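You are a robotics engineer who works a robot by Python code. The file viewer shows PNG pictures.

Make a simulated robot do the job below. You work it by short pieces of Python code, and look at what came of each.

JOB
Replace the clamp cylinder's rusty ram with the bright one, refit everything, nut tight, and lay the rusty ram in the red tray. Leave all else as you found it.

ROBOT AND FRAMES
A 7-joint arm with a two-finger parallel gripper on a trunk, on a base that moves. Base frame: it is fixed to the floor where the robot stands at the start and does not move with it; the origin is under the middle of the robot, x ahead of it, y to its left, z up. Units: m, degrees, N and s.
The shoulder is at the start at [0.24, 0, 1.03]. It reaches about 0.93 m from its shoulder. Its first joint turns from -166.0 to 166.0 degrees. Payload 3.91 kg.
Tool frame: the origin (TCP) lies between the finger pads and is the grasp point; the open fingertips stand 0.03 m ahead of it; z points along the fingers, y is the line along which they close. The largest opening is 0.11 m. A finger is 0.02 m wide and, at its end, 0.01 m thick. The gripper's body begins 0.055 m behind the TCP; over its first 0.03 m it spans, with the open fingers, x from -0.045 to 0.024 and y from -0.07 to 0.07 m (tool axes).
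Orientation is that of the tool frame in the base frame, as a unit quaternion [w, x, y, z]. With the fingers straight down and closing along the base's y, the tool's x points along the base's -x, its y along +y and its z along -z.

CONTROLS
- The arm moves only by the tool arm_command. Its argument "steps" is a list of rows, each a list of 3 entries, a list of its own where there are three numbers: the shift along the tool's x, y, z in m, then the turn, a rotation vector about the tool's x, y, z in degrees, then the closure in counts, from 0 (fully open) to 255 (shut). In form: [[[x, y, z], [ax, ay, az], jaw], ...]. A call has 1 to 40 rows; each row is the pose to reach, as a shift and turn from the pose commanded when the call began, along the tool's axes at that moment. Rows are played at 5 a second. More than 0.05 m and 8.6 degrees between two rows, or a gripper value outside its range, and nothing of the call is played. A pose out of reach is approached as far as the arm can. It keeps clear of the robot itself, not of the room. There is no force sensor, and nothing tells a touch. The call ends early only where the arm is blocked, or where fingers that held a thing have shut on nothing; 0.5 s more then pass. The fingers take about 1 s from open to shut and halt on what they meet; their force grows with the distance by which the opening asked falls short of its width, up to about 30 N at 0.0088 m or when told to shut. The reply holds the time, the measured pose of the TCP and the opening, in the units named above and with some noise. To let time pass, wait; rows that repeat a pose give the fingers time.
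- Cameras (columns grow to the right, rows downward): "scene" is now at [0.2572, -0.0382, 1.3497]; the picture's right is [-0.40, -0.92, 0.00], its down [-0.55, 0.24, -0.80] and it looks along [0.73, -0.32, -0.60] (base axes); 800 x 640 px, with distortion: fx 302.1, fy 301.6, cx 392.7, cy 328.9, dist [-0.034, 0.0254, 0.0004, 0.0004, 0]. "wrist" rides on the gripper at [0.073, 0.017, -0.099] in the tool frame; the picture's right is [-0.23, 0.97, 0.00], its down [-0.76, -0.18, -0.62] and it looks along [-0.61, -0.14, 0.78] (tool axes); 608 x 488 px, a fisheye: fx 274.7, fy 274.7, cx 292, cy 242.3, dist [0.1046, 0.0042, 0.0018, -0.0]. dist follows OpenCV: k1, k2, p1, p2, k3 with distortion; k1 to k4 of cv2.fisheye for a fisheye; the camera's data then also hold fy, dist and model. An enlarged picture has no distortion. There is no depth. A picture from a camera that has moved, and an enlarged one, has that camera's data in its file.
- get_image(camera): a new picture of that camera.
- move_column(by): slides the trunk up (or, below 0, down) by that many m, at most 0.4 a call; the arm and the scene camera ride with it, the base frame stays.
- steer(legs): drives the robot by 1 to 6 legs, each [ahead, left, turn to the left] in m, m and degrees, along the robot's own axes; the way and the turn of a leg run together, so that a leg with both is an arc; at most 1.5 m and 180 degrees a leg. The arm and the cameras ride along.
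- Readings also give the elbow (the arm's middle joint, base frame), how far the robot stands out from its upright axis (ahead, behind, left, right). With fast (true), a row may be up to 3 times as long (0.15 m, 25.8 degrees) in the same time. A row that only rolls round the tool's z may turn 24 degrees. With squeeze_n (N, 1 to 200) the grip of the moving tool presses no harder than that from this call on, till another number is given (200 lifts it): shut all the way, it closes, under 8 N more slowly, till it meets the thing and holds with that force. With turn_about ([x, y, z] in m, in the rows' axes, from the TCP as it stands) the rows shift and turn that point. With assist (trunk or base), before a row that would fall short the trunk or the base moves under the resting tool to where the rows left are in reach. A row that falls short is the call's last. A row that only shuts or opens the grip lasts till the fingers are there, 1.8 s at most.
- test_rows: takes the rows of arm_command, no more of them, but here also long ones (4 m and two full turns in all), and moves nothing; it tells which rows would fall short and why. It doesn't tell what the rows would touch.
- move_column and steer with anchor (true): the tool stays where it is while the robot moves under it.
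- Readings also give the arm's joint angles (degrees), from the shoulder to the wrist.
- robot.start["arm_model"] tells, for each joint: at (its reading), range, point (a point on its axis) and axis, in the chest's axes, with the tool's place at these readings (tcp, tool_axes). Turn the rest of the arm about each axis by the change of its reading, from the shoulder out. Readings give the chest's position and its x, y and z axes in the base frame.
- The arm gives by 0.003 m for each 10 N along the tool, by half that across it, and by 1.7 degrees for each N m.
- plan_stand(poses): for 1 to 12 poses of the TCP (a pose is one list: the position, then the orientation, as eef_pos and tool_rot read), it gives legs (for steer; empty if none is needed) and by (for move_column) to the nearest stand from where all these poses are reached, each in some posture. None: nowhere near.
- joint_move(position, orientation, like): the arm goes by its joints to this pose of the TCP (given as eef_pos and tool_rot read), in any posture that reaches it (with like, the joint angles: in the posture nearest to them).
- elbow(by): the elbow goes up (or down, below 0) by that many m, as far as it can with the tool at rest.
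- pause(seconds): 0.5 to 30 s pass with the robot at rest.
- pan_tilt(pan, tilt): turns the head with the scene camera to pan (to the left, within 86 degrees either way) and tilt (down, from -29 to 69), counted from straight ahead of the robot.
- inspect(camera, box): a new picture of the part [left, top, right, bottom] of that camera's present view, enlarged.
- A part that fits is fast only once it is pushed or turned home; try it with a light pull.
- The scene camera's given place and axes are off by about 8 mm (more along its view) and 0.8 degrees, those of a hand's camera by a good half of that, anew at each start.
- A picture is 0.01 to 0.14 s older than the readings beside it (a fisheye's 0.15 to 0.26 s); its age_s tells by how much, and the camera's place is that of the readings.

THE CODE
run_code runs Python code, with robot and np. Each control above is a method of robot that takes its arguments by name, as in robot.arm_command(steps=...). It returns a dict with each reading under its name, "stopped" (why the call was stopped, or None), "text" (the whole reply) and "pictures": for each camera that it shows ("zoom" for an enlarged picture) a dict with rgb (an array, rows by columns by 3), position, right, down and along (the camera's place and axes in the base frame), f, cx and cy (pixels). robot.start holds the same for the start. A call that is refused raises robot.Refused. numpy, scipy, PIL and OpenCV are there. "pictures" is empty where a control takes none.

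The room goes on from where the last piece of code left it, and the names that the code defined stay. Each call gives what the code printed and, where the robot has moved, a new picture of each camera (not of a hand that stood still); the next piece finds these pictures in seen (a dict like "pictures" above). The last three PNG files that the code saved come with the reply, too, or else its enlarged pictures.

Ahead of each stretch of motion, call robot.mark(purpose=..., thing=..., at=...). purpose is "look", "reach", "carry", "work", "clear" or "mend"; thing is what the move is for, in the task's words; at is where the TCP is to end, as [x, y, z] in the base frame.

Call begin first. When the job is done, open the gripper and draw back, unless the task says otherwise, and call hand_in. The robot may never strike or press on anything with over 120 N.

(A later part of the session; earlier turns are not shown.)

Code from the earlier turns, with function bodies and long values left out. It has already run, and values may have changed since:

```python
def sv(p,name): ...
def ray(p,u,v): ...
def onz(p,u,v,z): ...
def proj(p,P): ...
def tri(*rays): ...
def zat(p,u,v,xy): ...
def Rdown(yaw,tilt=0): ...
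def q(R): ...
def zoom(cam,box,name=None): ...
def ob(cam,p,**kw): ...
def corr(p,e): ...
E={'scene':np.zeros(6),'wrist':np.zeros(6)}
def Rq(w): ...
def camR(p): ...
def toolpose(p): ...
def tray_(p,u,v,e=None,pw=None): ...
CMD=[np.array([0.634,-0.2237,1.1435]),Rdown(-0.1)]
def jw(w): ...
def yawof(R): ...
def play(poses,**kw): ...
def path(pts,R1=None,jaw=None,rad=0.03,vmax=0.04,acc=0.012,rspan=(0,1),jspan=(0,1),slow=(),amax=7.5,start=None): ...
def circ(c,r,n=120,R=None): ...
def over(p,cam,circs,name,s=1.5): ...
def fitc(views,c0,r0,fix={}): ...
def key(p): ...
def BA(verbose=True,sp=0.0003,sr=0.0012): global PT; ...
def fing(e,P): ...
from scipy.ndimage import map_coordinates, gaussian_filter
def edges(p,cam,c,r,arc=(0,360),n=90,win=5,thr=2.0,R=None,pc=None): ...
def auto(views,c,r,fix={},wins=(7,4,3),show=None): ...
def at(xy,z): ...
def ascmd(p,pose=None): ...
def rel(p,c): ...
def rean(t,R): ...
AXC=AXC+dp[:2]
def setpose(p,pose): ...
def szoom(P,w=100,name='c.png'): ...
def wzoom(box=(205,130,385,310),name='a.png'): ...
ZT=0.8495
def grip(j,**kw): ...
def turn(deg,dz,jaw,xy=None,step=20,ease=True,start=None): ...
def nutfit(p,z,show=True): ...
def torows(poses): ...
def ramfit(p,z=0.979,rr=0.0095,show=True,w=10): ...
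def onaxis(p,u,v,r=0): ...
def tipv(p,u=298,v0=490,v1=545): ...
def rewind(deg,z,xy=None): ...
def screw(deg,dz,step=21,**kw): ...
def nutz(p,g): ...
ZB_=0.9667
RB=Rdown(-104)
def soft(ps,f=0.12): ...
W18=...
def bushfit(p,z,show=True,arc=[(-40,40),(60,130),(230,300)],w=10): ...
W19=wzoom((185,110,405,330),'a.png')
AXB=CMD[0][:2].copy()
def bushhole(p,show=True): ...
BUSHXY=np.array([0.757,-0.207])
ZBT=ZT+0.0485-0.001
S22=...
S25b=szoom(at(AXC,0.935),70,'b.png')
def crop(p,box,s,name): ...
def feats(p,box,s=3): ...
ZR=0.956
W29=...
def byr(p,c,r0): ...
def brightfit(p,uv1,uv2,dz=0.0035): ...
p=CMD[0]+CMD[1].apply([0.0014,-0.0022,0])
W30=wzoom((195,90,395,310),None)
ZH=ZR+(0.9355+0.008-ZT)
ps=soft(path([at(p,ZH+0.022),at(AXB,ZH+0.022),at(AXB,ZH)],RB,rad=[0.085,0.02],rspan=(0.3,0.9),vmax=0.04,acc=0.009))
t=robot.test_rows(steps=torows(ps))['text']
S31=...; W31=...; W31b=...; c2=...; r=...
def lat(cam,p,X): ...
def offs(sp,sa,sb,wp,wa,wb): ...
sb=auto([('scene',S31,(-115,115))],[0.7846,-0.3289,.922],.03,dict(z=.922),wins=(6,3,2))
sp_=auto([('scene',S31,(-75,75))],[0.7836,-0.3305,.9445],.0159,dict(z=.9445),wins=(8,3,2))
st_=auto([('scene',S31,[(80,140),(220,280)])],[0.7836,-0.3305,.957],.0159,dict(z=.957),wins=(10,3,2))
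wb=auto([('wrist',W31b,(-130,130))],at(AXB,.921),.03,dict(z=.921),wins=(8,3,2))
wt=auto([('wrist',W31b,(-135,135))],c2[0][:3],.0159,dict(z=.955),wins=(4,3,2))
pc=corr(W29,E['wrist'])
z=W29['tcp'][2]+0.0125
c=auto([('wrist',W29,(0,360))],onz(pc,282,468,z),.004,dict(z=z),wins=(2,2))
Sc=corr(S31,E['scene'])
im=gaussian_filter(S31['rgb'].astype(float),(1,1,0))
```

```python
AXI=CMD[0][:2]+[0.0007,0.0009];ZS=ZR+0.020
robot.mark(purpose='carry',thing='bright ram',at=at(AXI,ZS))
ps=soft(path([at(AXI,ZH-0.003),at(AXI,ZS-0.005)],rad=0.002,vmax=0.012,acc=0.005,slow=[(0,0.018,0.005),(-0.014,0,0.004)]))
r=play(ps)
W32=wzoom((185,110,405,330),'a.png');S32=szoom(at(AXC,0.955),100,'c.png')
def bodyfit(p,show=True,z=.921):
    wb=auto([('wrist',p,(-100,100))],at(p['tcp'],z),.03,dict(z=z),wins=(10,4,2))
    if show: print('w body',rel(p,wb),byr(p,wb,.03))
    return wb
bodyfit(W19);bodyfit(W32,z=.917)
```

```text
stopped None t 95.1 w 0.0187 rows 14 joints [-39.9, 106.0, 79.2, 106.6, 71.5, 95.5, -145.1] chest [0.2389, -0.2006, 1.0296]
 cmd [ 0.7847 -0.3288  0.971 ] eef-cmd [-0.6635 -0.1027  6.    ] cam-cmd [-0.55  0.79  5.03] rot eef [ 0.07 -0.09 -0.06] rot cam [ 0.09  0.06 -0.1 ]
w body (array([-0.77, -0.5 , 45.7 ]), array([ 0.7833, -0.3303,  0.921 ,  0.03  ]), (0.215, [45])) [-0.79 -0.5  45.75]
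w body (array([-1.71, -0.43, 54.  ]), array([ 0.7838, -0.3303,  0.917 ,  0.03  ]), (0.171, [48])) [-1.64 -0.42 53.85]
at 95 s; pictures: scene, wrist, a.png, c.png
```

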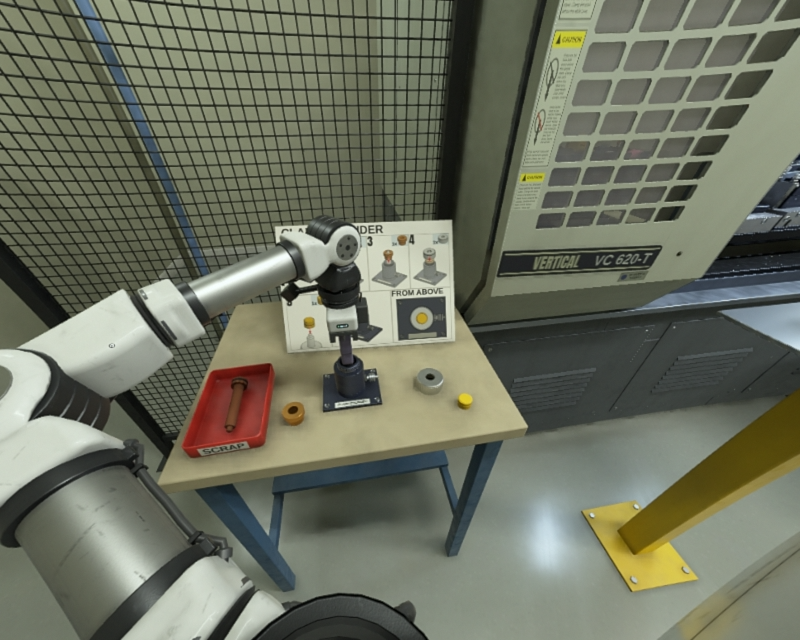

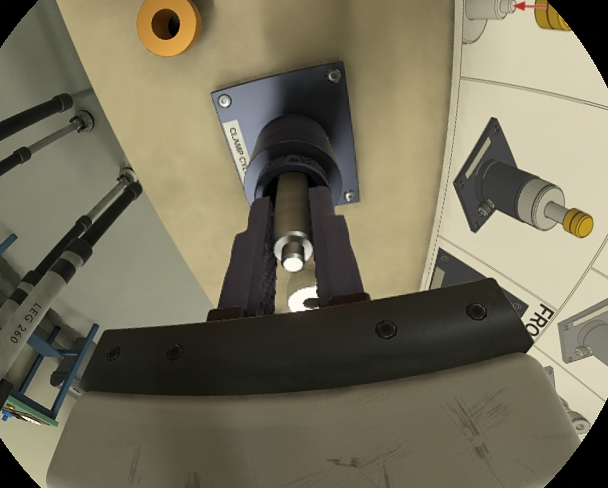

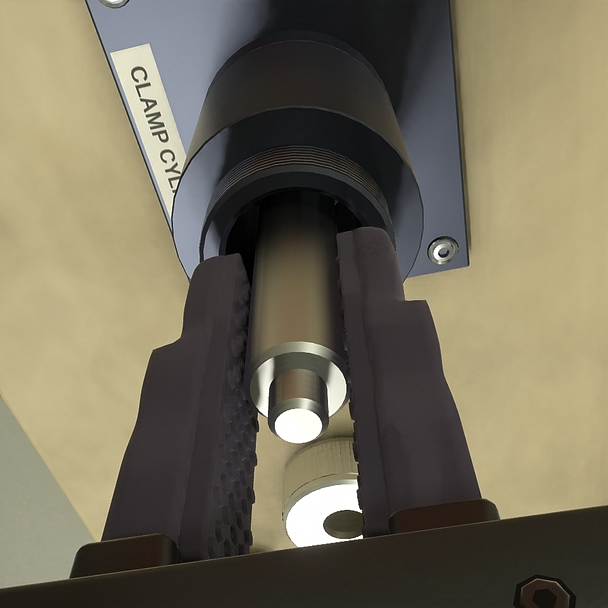

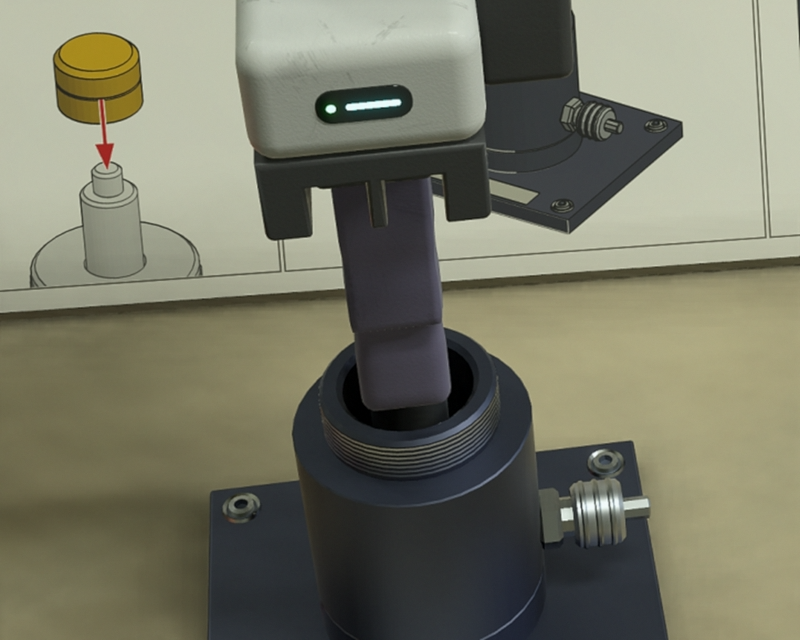

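```python
def spig(p,uv,z,w=3):
    pc=corr(p,E['wrist']);c=auto([('wrist',p,(95,265))],onz(pc,*uv,z),.005,dict(z=z),wins=(w,2));return c
for p,uv,z,zb in ((W19,(298,452),0.987,.921),(W18,(295,452),0.987,.921),(W32,(298,418),0.9835,.917)):
    b=bodyfit(p,False,zb);pc=corr(p,E['wrist'])
    n=auto([('wrist',p,(-60,60))],b[0][:3]-[0,0,.0575],.03,dict(z=zb-.0575,r=.03),wins=(5,2))
    v=tipv(p,uv[0],uv[1]+12,uv[1]+40) if p is not W32 else 443.5
    o,d=ray(pc,uv[0],v);u=(b[0][:2]-o[:2]);D=np.linalg.norm(u);t=(D+0.0045)/np.linalg.norm(d[:2])
    print(b[0],n[0],v,(o+t*d)[2]-zb)
S32b=zoom('scene',[315,335,381,388],'c.png');S31b=S31
def fingerz(p,u,v):
    return zat(corr(p,E['scene']),u,v,np.array([0.7846,-0.3289])-0.0195*np.array([.97,-.24]))[0]
print(fingerz(S31,363,23.5),fingerz(S32,405,408.5))
print('piston bottom at hover',auto([('scene',S31,(-75,75))],[0.7841,-0.3298,.9445],.016,dict(x=.7841,y=-.3298),wins=(4,3,2)))
print('piston top at hover',auto([('scene',S31,[(80,140),(220,280)])],[0.7841,-0.3298,.958],.016,dict(x=.7841,y=-.3298),wins=(4,3,2)))
print('old piston top',auto([('scene',S25b,[(80,135),(225,280)])],[0.7848,-0.3291,.9655],.016,dict(x=.7848,y=-.3291),wins=(4,3,2)))
```

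```text
[ 0.7833 -0.3303  0.921   0.03  ] [ 0.7835 -0.3306  0.8635  0.03  ] 476.9057796629507 0.06620007624453794
[ 0.7834 -0.3306  0.921   0.0299] [ 0.7832 -0.3309  0.8635  0.03  ] 476.774382698879 0.06574709568638526
[ 0.7838 -0.3304  0.917   0.03  ] [ 0.7839 -0.3303  0.8595  0.03  ] 443.5 0.06609433891961769
[ 0.7655 -0.3248  1.0198] [ 0.7659 -0.3232  0.9448]
piston bottom at hover (array([ 0.7841, -0.3298,  0.9441,  0.0161]), 0.05, [37])
piston top at hover (array([ 0.7841, -0.3298,  0.9585,  0.0158]), 0.194, [30])
old piston top (array([ 0.7848, -0.3291,  0.9657,  0.0161]), 0.086, [26])
at 95 s; pictures: c.png
```

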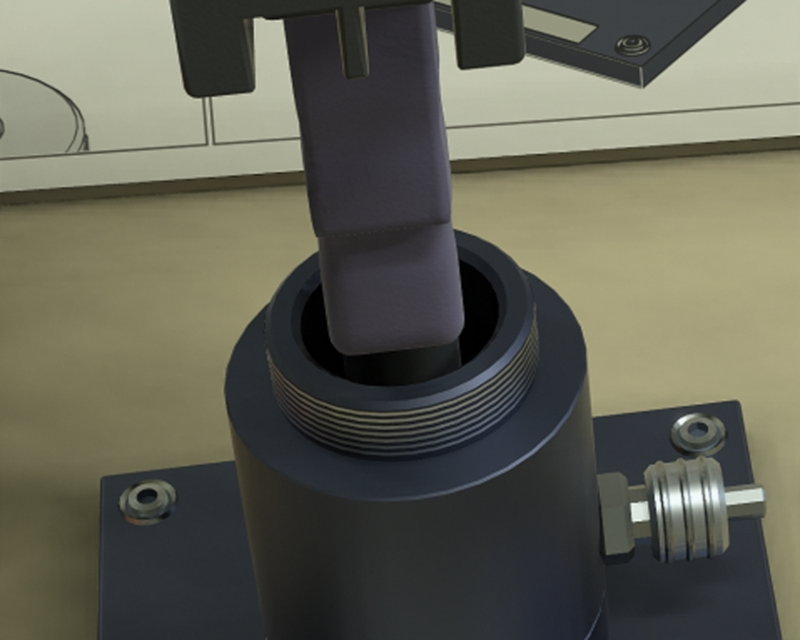

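```python
robot.mark(purpose='work',thing='bright ram',at=at(AXI,0.9765))
r=play([(np.array(at(AXI,z)),CMD[1],255) for z in (0.974,0.976,0.9765)])
S33=zoom('scene',[315,335,381,388],'c.png');W33=wzoom((185,110,405,330),'a.png');bodyfit(W33,z=.922)
def vedge(p,u,v,w=8,h=12):
    im=gaussian_filter(p['rgb'].astype(float),(1,1,0))[v-w:v+w+1,u-h:u+h+1].mean(1);g=np.linalg.norm(np.gradient(im,axis=0),axis=1);i=g[1:-1].argmax()+1
    return v-w+i+0.5*(g[i-1]-g[i+1])/(g[i-1]-2*g[i]+g[i+1])
for p in (S32b,S33):
    v=vedge(p,400,350,12);print(v,fingerz(p,400,v))
```

```text
stopped None t 95.8 w 0.0187 rows 3 joints [-39.9, 106.1, 79.1, 106.5, 71.4, 95.6, -145.1] chest [0.2394, -0.2007, 1.0292]
 cmd [ 0.7847 -0.3288  0.9765] eef-cmd [-0.3635 -0.1027  0.5   ] cam-cmd [-0.1   0.35 -1.75] rot eef [ 0.16 -0.02 -0.06] rot cam [ 0.2   0.31 -0.03]
w body (array([-1.98, -0.61, 54.5 ]), array([ 0.7836, -0.3306,  0.922 ,  0.0302]), (0.172, [47])) [-1.48 -0.5  53.54]
349.7189219844701 [ 0.7657 -0.3241  0.9451]
346.9765292045996 [ 0.7657 -0.3241  0.9452]
at 96 s; pictures: scene, wrist, c.png, a.png
```

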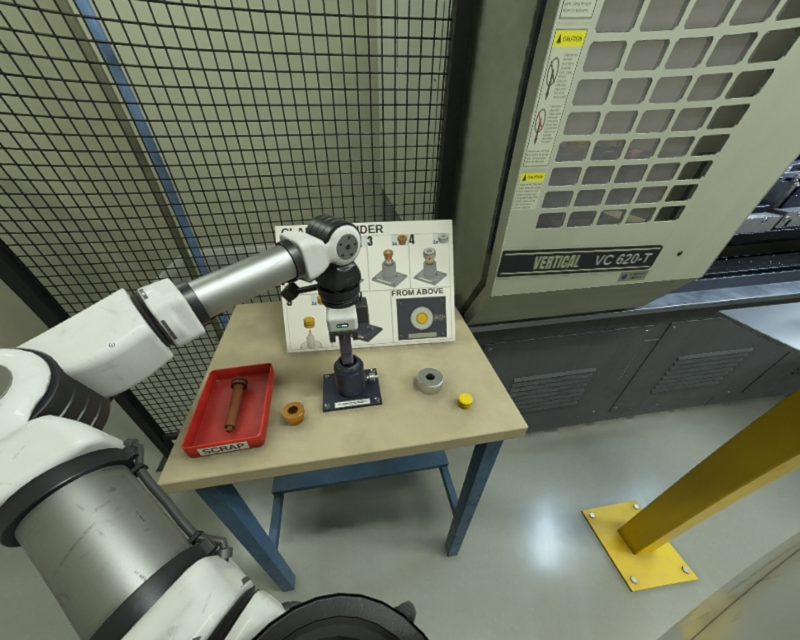

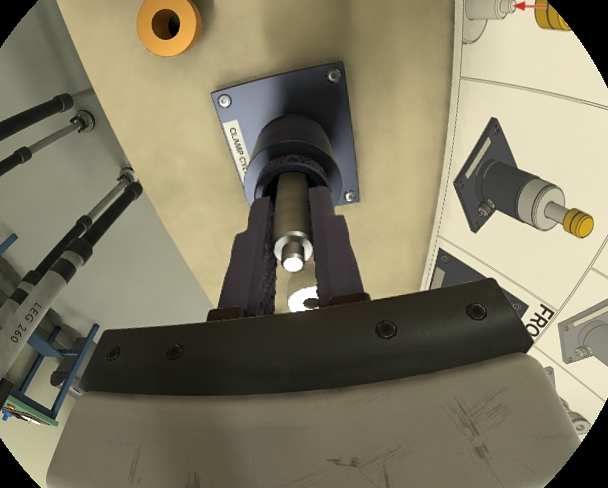

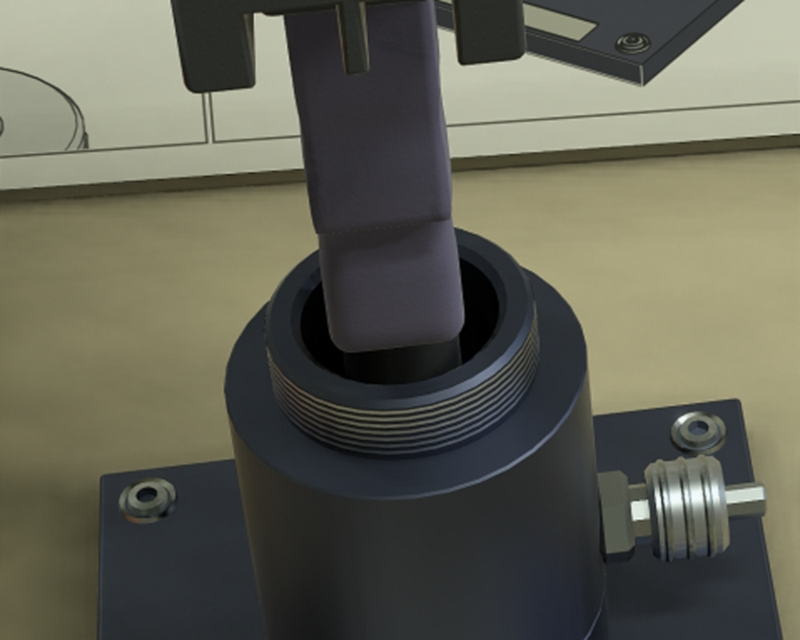

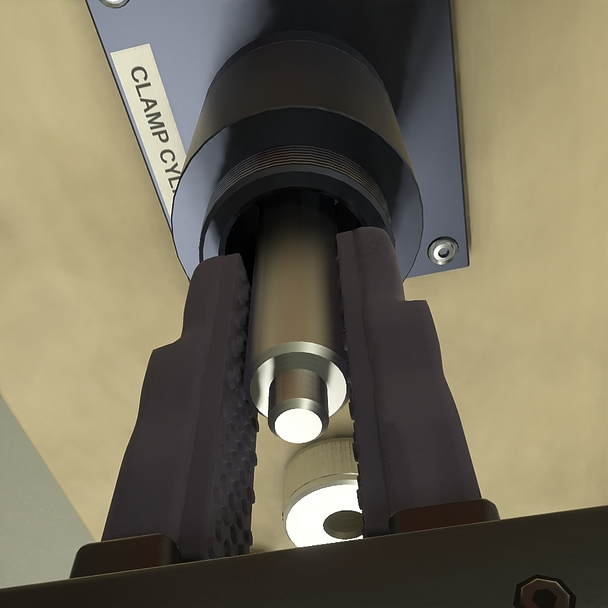

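```python
r=robot.pause(seconds=0.5);print(r['eef_pos'],r['chest position'])
S34=zoom('scene',[315,335,381,388],'c.png');v=vedge(S34,400,346,12);print(v,fingerz(S34,400,v))
```

```text
[0.7843, -0.329, 0.977] [0.2396, -0.2002, 1.0297]
346.8944122077507 [ 0.7657 -0.3241  0.9454]
at 96 s; pictures: scene, wrist, c.png
```

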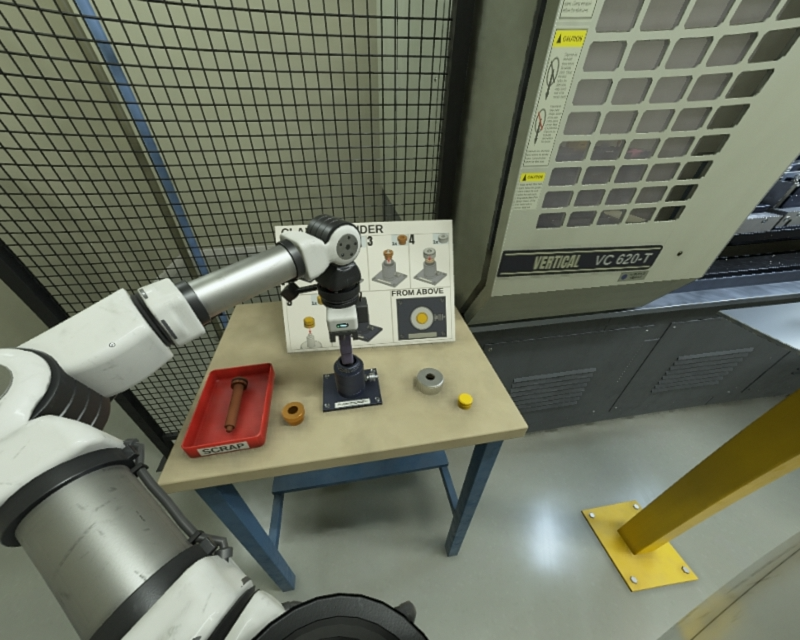

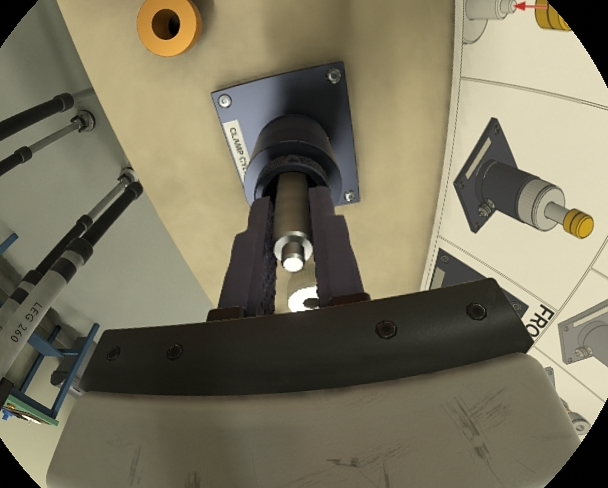

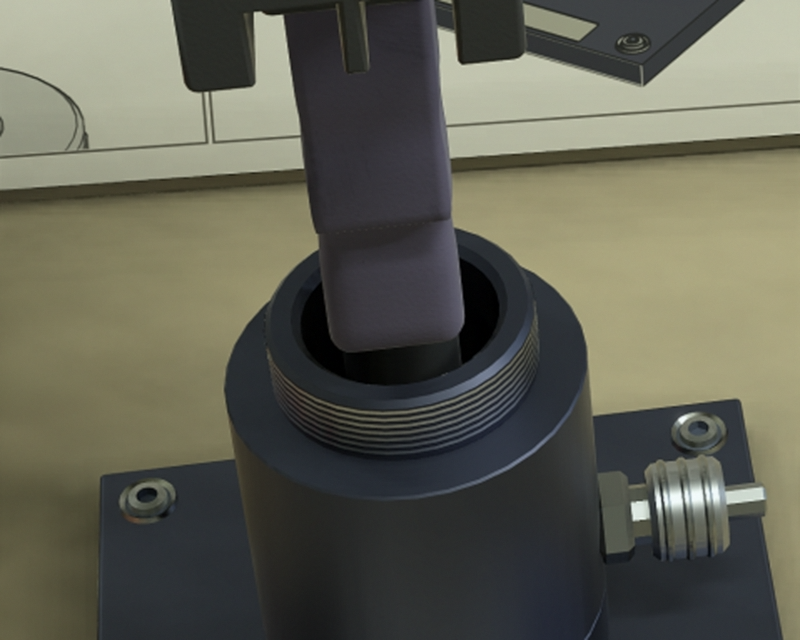

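```python
v=vedge(S31,358,24,8);print('hover',v,fingerz(S31,358,v))
r=play([(np.array(at(AXI,z)),CMD[1],255) for z in (0.9773,0.9776,0.9777)])
S35=zoom('scene',[315,335,381,388],'c.png')
for p in (S32b,S34,S35):
    v=vedge(p,400,343,14);vb=vedge(p,400,494,8,5);print(v,vb,v-vb,fingerz(p,400,v))
```

```text
hover 24.767152186614133 [ 0.7657 -0.3241  1.0197]
stopped None t 97.1 w 0.0187 rows 3 joints [-39.8, 106.2, 79.0, 106.2, 71.1, 95.8, -145.0] chest [0.2396, -0.2002, 1.0297]
 cmd [ 0.7847 -0.3288  0.9777] eef-cmd [ 0.6365 -0.5027  0.2   ] cam-cmd [ 0.65  1.07 -0.78] rot eef [ 0.13  0.39 -0.13] rot cam [ 0.14  0.31 -0.09]
349.7189219844701 500.68079439822185 -150.96187241375173 [ 0.7657 -0.3241  0.9451]
346.8944122077507 499.2913003458145 -152.3968881380638 [ 0.7657 -0.3241  0.9454]
337.5083459711414 499.3227132533463 -161.8143672822049 [ 0.7657 -0.3243  0.9473]
at 97 s; pictures: scene, wrist, c.png
```

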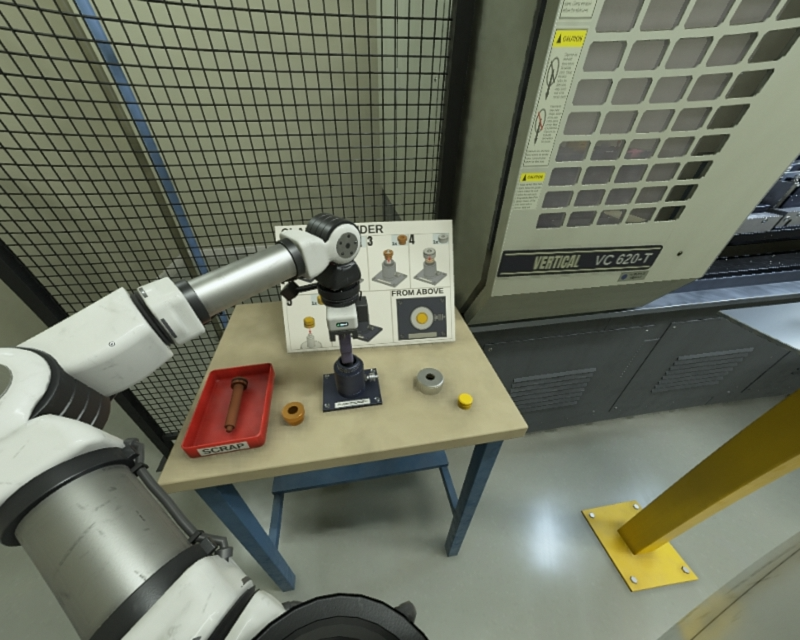

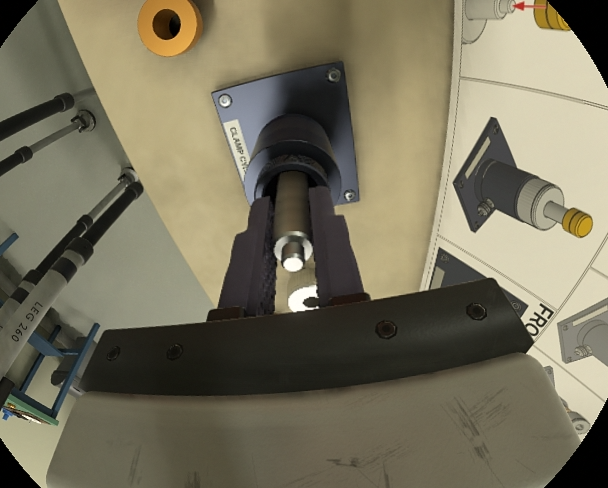

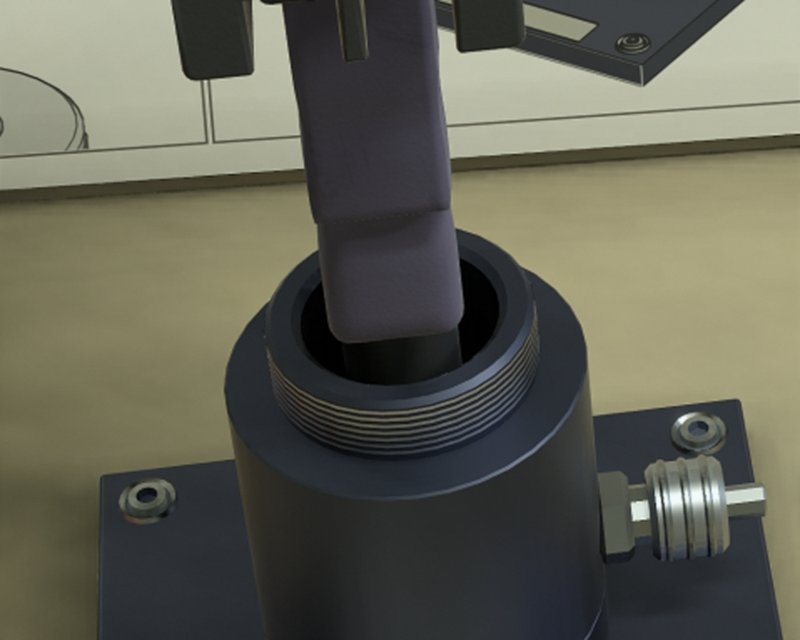

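```python
robot.mark(purpose='mend',thing='bright ram',at=at(AXI,ZH-0.004))
r=play(soft(path([at(AXI,ZH-0.004)],vmax=0.02,acc=0.007)))
S36=szoom(at(AXC,0.942),66,'b.png');W36=wzoom((240,90,345,195),None)
sb=auto([('scene',S36,(-115,115))],[0.7846,-0.3289,.922],.03,dict(z=.922),wins=(6,3,2))
sp_=auto([('scene',S36,(-75,75))],[0.7846,-0.329,.940],.0159,dict(z=.940),wins=(6,3,2))
wb=auto([('wrist',W36,(-130,130))],at(AXB,.921),.03,dict(z=.921),wins=(8,3,2))
wt=auto([('wrist',W36,(-135,135))],CMD[0]+CMD[1].apply([-.0016,-.0007,.095]),.0159,dict(z=CMD[0][2]-.095),wins=(4,3,2))
o=offs(S36,sp_[0],sb[0],W36,wt[0],wb[0]);print(sp_,o*1000)
assert np.linalg.norm(o)<0.0015
AXI=AXI-0.5*o
robot.mark(purpose='mend',thing='bright ram',at=at(AXI,ZS))
r=play(soft(path([at(AXI,0.967)],vmax=0.014,acc=0.005,slow=[(0,0.012,0.005),(-0.018,0,0.004)])))
S37=zoom('scene',[315,335,381,388],'c.png');W37=wzoom((185,110,405,330),'a.png');bodyfit(W37,z=.913)
for p in (S32b,S37):
    v=vedge(p,400,350,14);vb=vedge(p,400,500,8,5);print(v,vb,v-vb,fingerz(p,400,v))
```

```text
stopped None t 98.7 w 0.0187 rows 7 joints [-39.1, 111.4, 74.0, 100.6, 65.6, 100.9, -142.9] chest [0.2397, -0.2002, 1.0297]
 cmd [ 0.7847 -0.3288  1.046 ] eef-cmd [0.0365 0.2973 0.    ] cam-cmd [ 1.9   0.67 -1.46] rot eef [ 0.2   0.3  -0.13] rot cam [ 0.25  0.21 -0.1 ]
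(array([ 0.7856, -0.3277,  0.94  ,  0.0161]), 0.038, [37]) [1.1621 1.2924]
Traceback (most recent call last):
  File "code57", line 10, in <module>
    assert np.linalg.norm(o)<0.0015
           ^^^^^^^^^^^^^^^^^^^^^^^^
AssertionError
at 99 s; pictures: scene, wrist, b.png
```

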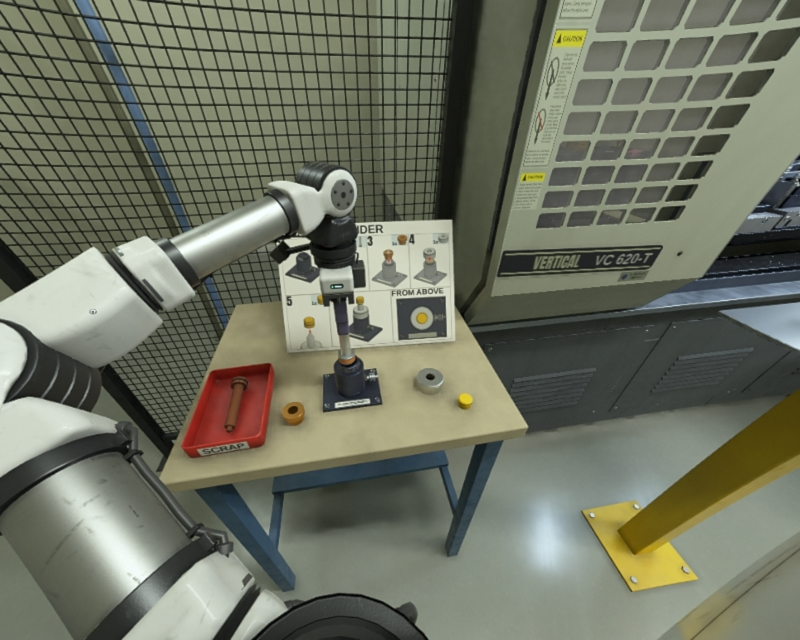

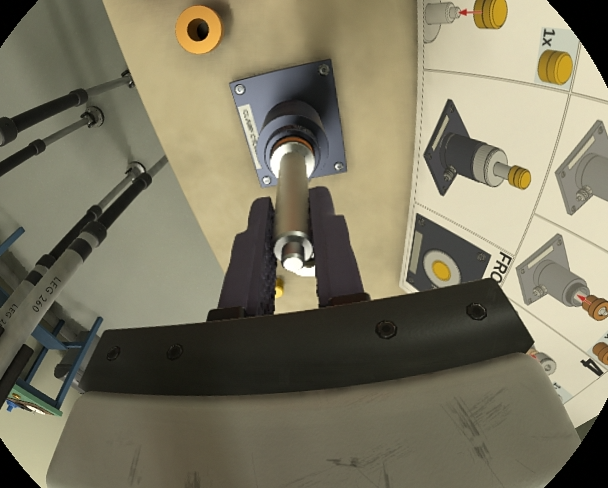

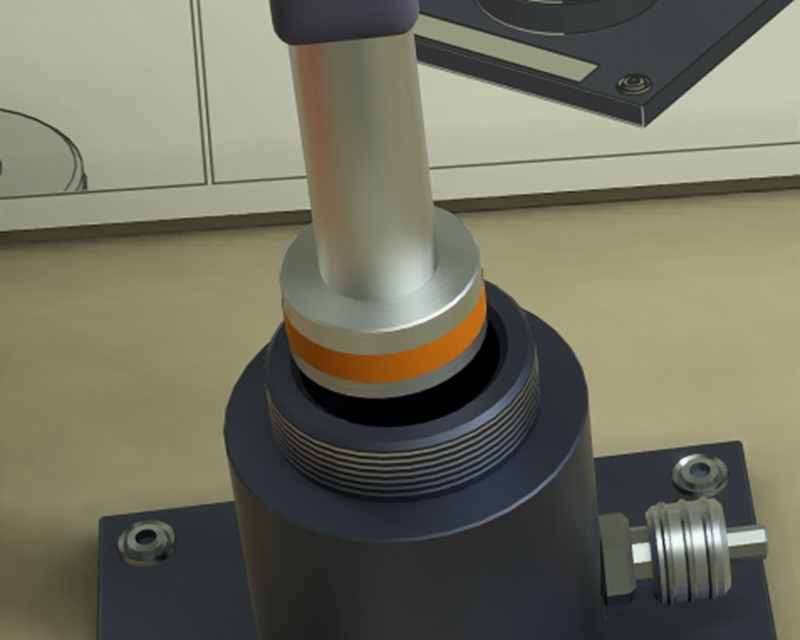

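```python
AXI=AXI-0.55*o
robot.mark(purpose='mend',thing='bright ram',at=at(AXI,ZS))
r=play(soft(path([at(AXI,CMD[0][2]-0.002),at(AXI,0.967)],rad=0.001,vmax=0.014,acc=0.005,slow=[(0,0.012,0.004),(-0.018,0,0.004)])))
S37=zoom('scene',[315,335,381,388],'c.png');W37=wzoom((185,110,405,330),'a.png');bodyfit(W37,z=.913)
for p in (S32b,S37):
    v=vedge(p,400,350,14);vb=vedge(p,400,500,8,5);print(v,vb,v-vb,fingerz(p,400,v))
```

```text
stopped None t 101.6 w 0.0187 rows 14 joints [-39.9, 106.1, 79.4, 106.5, 71.5, 95.2, -145.1] chest [0.2384, -0.2005, 1.0319]
 cmd [ 0.784  -0.3295  0.967 ] eef-cmd [-0.4243  0.4081  9.    ] cam-cmd [0.69 1.02 7.79] rot eef [ 0.14 -0.18 -0.06] rot cam [ 0.1   0.01 -0.1 ]
w body (array([-1.25, -0.44, 54.  ]), array([ 0.7833, -0.3306,  0.913 ,  0.03  ]), (0.17, [48])) [-1.22 -0.44 53.96]
349.7189219844701 500.5693162327048 -150.8503942482347 [ 0.7657 -0.3241  0.9451]
352.76919182711123 503.2393389211909 -150.47014709407966 [ 0.7657 -0.3241  0.945 ]
at 102 s; pictures: scene, wrist, c.png, a.png
```

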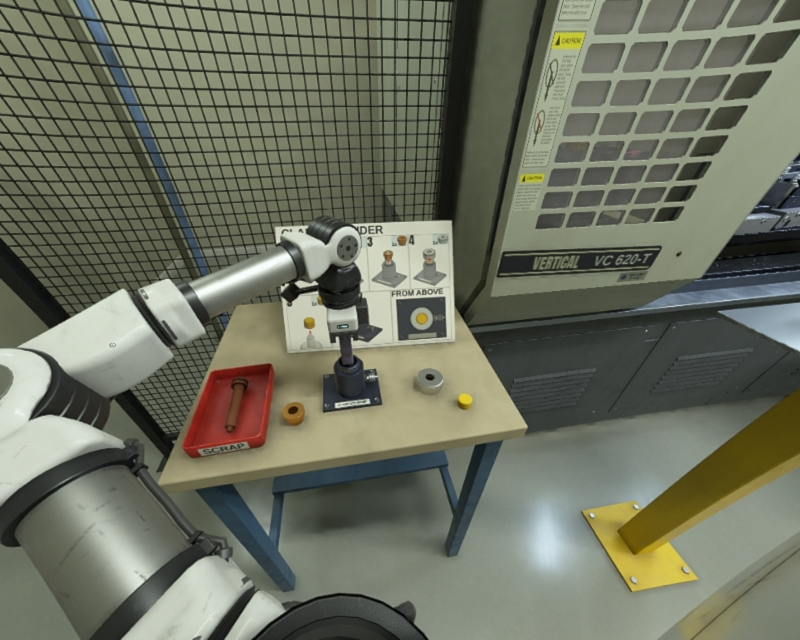

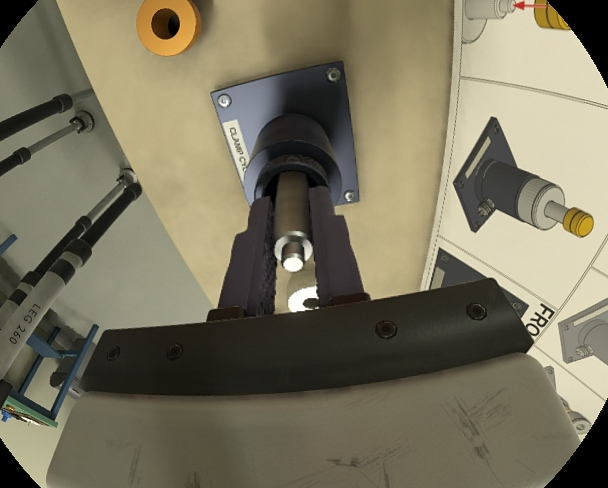

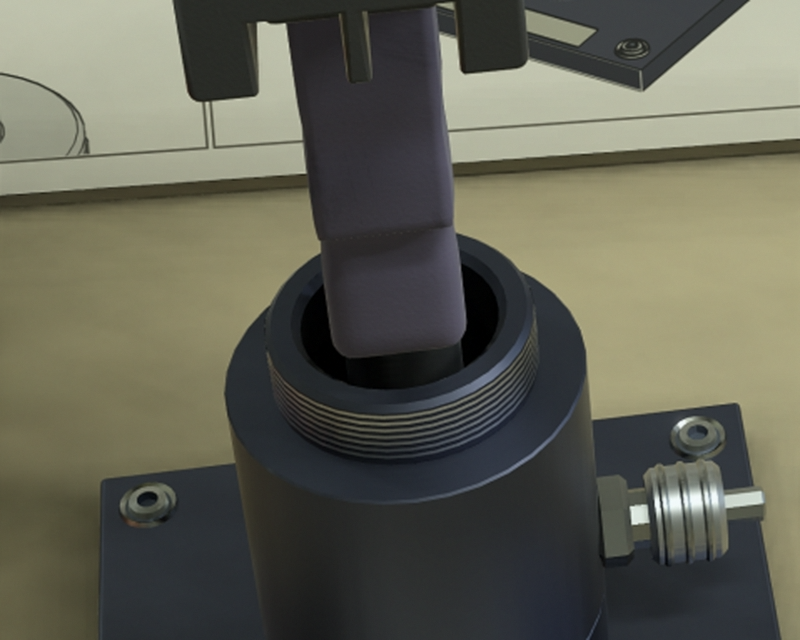

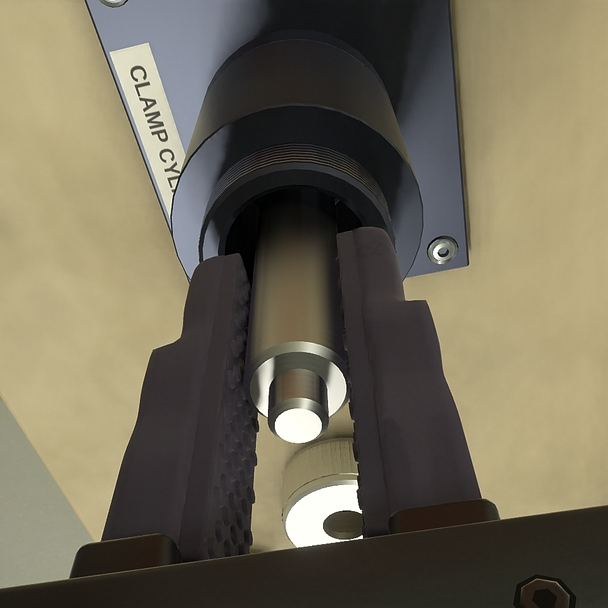

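```python
robot.mark(purpose='work',thing='bright ram',at=at(AXI,0.9763))
r=play([(np.array(at(AXI,z)),CMD[1],255) for z in (0.971,0.9745,0.9758,0.9762,0.9763)])
S38=zoom('scene',[315,335,381,388],'c.png')
v=vedge(S38,400,346,14);vb=vedge(S38,400,500,8,5);print(v,vb,v-vb,fingerz(S38,400,v))
```

```text
stopped None t 102.8 w 0.0187 rows 5 joints [-39.9, 106.3, 79.3, 106.5, 71.2, 95.4, -145.1] chest [0.2392, -0.2003, 1.0294]
 cmd [ 0.784  -0.3295  0.9763] eef-cmd [-0.4243  0.5081 -0.3   ] cam-cmd [ 1.33  0.35 -1.47] rot eef [ 0.18  0.14 -0.13] rot cam [ 0.13  0.31 -0.04]
350.79367779500126 501.03959902768037 -150.2459212326791 [ 0.7657 -0.324   0.945 ]
at 103 s; pictures: scene, wrist, c.png
```

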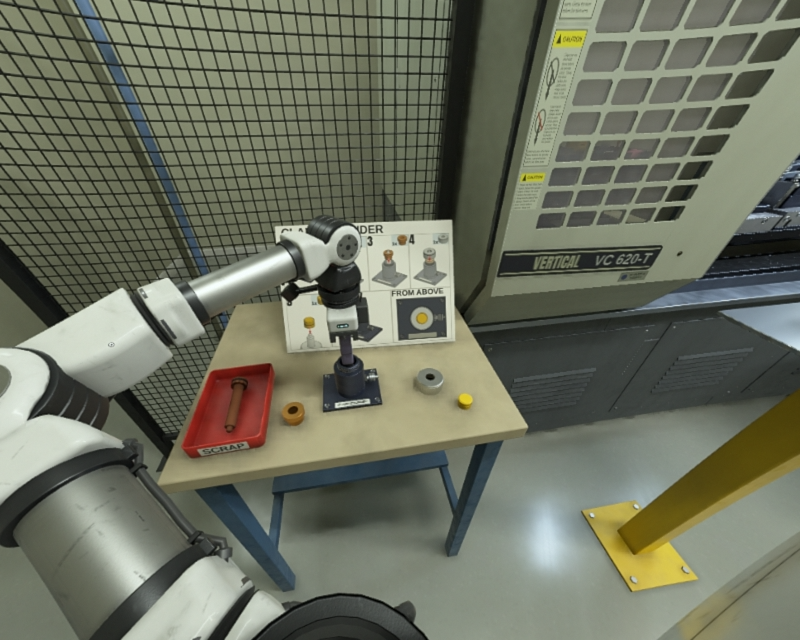

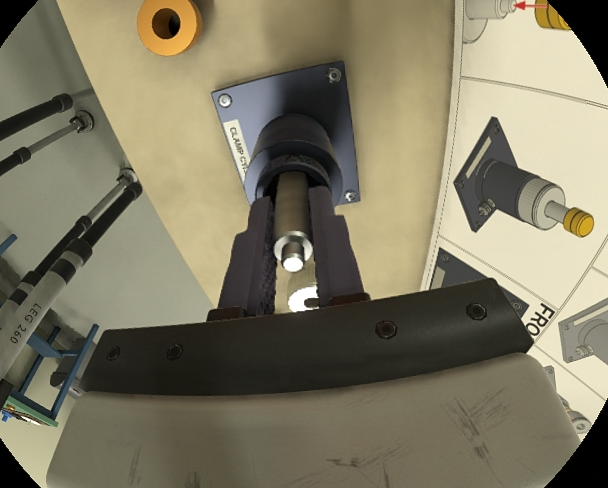

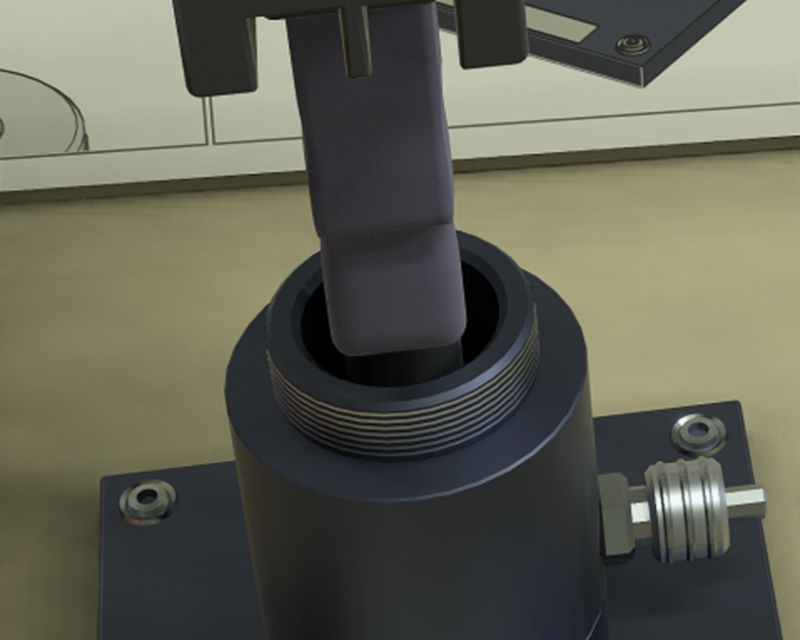

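```python
robot.mark(purpose='clear',thing='bright ram',at=at(CMD[0],CMD[0][2]))
r=grip(jw(0.062))
BP=BUSHXY+[-0.0003,0.0003]
robot.mark(purpose='reach',thing='bush',at=at(BP,ZBT))
ps=soft(path([CMD[0]+[0.004,0.04,0.016],at(BP,0.98),at(BP,ZBT)],RB,rad=[0.025,0.045],slow=[(0,0.03,0.018),(-0.03,0,0.018)]))
t=robot.test_rows(steps=torows(ps))['text'];print(t,len(ps))
if t.startswith('every'):
    r=play(ps)
    W39=wzoom((185,110,405,330),'a.png');c3,c4=bushhole(W39);print(byr(W39,c4,.0199),byr(W39,c3,.0097))
    S39=szoom(at(AXC,0.955),90,'c.png')
    for p in (S22,S39):
        print('spigot',auto([('scene',p,(100,260))],[0.7846,-0.3289,.9885],.005,dict(z=.9885),wins=(4,2)),'shoulder',auto([('scene',p,[(80,135),(225,280)])],[0.7846,-0.3289,.9785],.0095,dict(z=.9785),wins=(4,2)))
```

```text
stopped None t 103.8 w 0.0618 rows 1 joints [-39.9, 106.3, 79.4, 106.5, 71.2, 95.3, -145.1] chest [0.2391, -0.2003, 1.0296]
 cmd [ 0.784  -0.3295  0.9763] eef-cmd [-0.4243  0.4081 -0.2   ] cam-cmd [ 1.3   0.36 -1.4 ] rot eef [ 0.18  0.14 -0.13] rot cam [ 0.14  0.27 -0.04]
every row is in reach 11
stopped None t 106.3 w 0.0618 rows 11 joints [-59.8, 97.7, 83.1, 119.5, 79.9, 92.4, -136.5] chest [0.2391, -0.2003, 1.0297]
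 cmd [ 0.7567 -0.2067  0.897 ] eef-cmd [-1.2 -0.5 -0.4] cam-cmd [ 1.19  0.71 -0.89] rot eef [ 0.18  0.14 -0.13] rot cam [ 0.2   0.23 -0.14]
hole (array([-0.05, -0.49, 21.5 ]), array([ 0.7562, -0.2066,  0.8755,  0.0098]), (0.029, [90])) 
rim (array([-0.18, -0.54, 21.5 ]), array([ 0.7561, -0.2067,  0.8755,  0.02  ]), (0.047, [35]))
[ 0.36 -0.42 20.66] [ 0.57 -0.35 20.54]
spigot (array([ 0.7851, -0.3287,  0.9885,  0.0048]), 0.064, [40]) shoulder (array([ 0.7857, -0.3289,  0.9785,  0.0096]), 0.043, [26])
spigot (array([ 0.7848, -0.3286,  0.9885,  0.0048]), 0.108, [40]) shoulder (array([ 0.7852, -0.3288,  0.9785,  0.0096]), 0.09, [26])
at 106 s; pictures: scene, wrist, a.png, c.png
```

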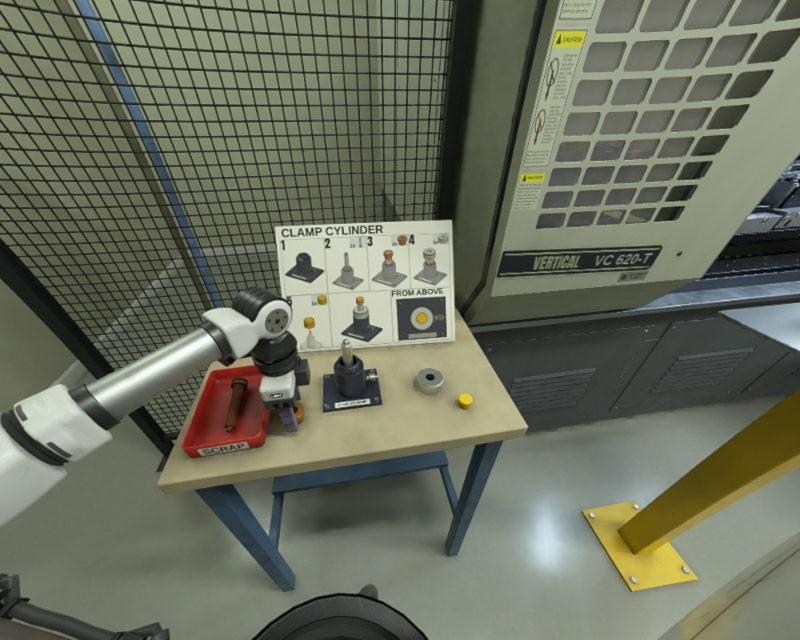

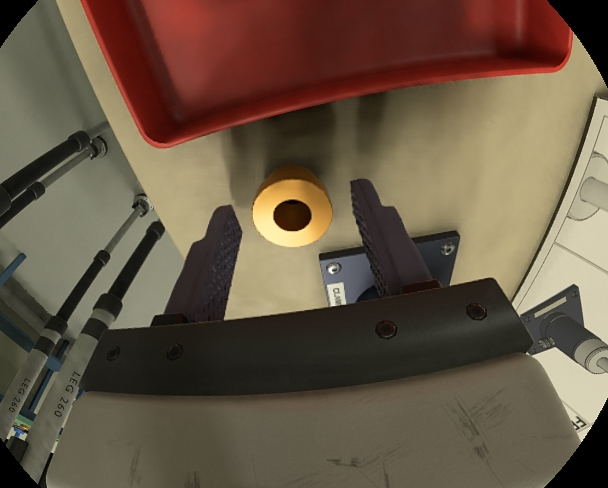

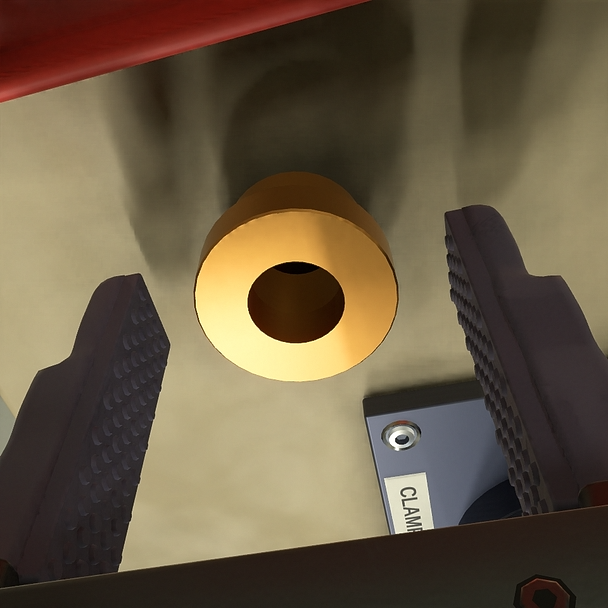

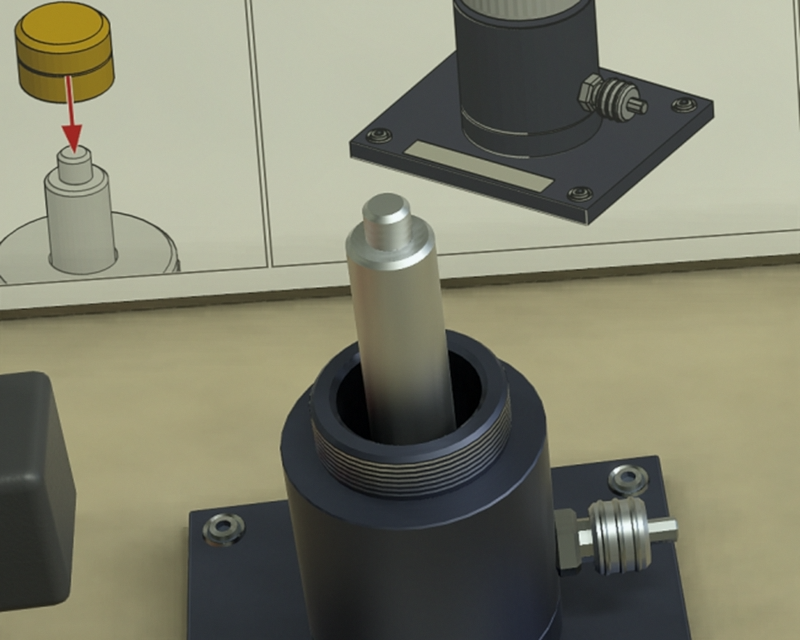

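```python
r=grip(255);assert 0.038<r['width']<0.042
robot.mark(purpose='carry',thing='bush',at=at(AXB,ZB_))
ps=soft(path([at(BP,1.065),at(AXB,1.065),at(AXB,1.0325)],RB,rad=[0.08,0.022],vmax=0.036,acc=0.009,slow=[(-0.04,0,0.014)]))
t=robot.test_rows(steps=torows(ps))['text'];print(t,len(ps))
if t.startswith('every'):
    r=play(ps)
    W40=wzoom((205,95,385,275),'a.png');c3,c4=bushhole(W40);print(byr(W40,c4,.0199),byr(W40,c3,.0097))
    S40=szoom(at(AXC,0.975),90,'c.png')
    wb=bodyfit(W40)
    sb=auto([('scene',S40,(-115,115))],[0.7846,-0.3289,.922],.03,dict(z=.922),wins=(6,3,2))
    sa=auto([('scene',S40,(-80,80))],[0.7846,-0.3289,.9855],.0159,dict(z=.9855),wins=(8,3,2))
    sa2=auto([('scene',S40,[(50,130),(230,300)])],[0.7846,-0.3289,1.013],.0202,dict(z=1.013),wins=(8,3,2))
    print(sb,sa,sa2);print(offs(S40,sa[0],sb[0],W40,c3[0],wb[0])*1000,offs(S40,sa2[0],sb[0],W40,c3[0],wb[0])*1000)
```

```text
stopped None t 107.3 w 0.0407 rows 1 joints [-59.8, 97.7, 83.1, 119.5, 79.8, 92.4, -136.4] chest [0.2391, -0.2003, 1.0297]
 cmd [ 0.7567 -0.2067  0.897 ] eef-cmd [-1.3 -0.4 -0.4] cam-cmd [ 1.09  0.77 -0.87] rot eef [ 0.18  0.14 -0.13] rot cam [ 0.18  0.24 -0.12]
every row is in reach 15
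stopped None t 110.7 w 0.0403 rows 15 joints [-39.5, 111.4, 75.5, 101.9, 65.7, 99.0, -143.2] chest [0.2391, -0.2003, 1.029]
 cmd [ 0.784  -0.3297  1.0325] eef-cmd [ 0.3365 -0.9027  1.9   ] cam-cmd [1.66 1.53 0.11] rot eef [ 0.18  0.14 -0.13] rot cam [ 0.23  0.3  -0.09]
hole (array([-1.56, -0.48, 21.5 ]), array([ 0.7831, -0.3311,  1.011 ,  0.0099]), (0.022, [90])) 
rim (array([-1.64, -0.48, 21.5 ]), array([ 0.7831, -0.3312,  1.011 ,  0.0203]), (0.04, [35]))
[-0.16 -0.16 19.23] [-0.28 -0.2  19.54]
w body (array([ -0.82,  -0.36, 111.5 ]), array([ 0.7834, -0.3304,  0.921 ,  0.0301]), (0.157, [49])) [ -0.5   -0.29 110.63]
(array([ 0.7846, -0.3291,  0.922 ,  0.03  ]), 0.19, [51]) (array([ 0.7849, -0.3288,  0.9855,  0.016 ]), 0.066, [34]) (array([ 0.7851, -0.3289,  1.013 ,  0.0206]), 0.15, [33])
[0.1876 0.3044] [0.1679 0.2645]
at 111 s; pictures: scene, wrist, a.png, c.png
```

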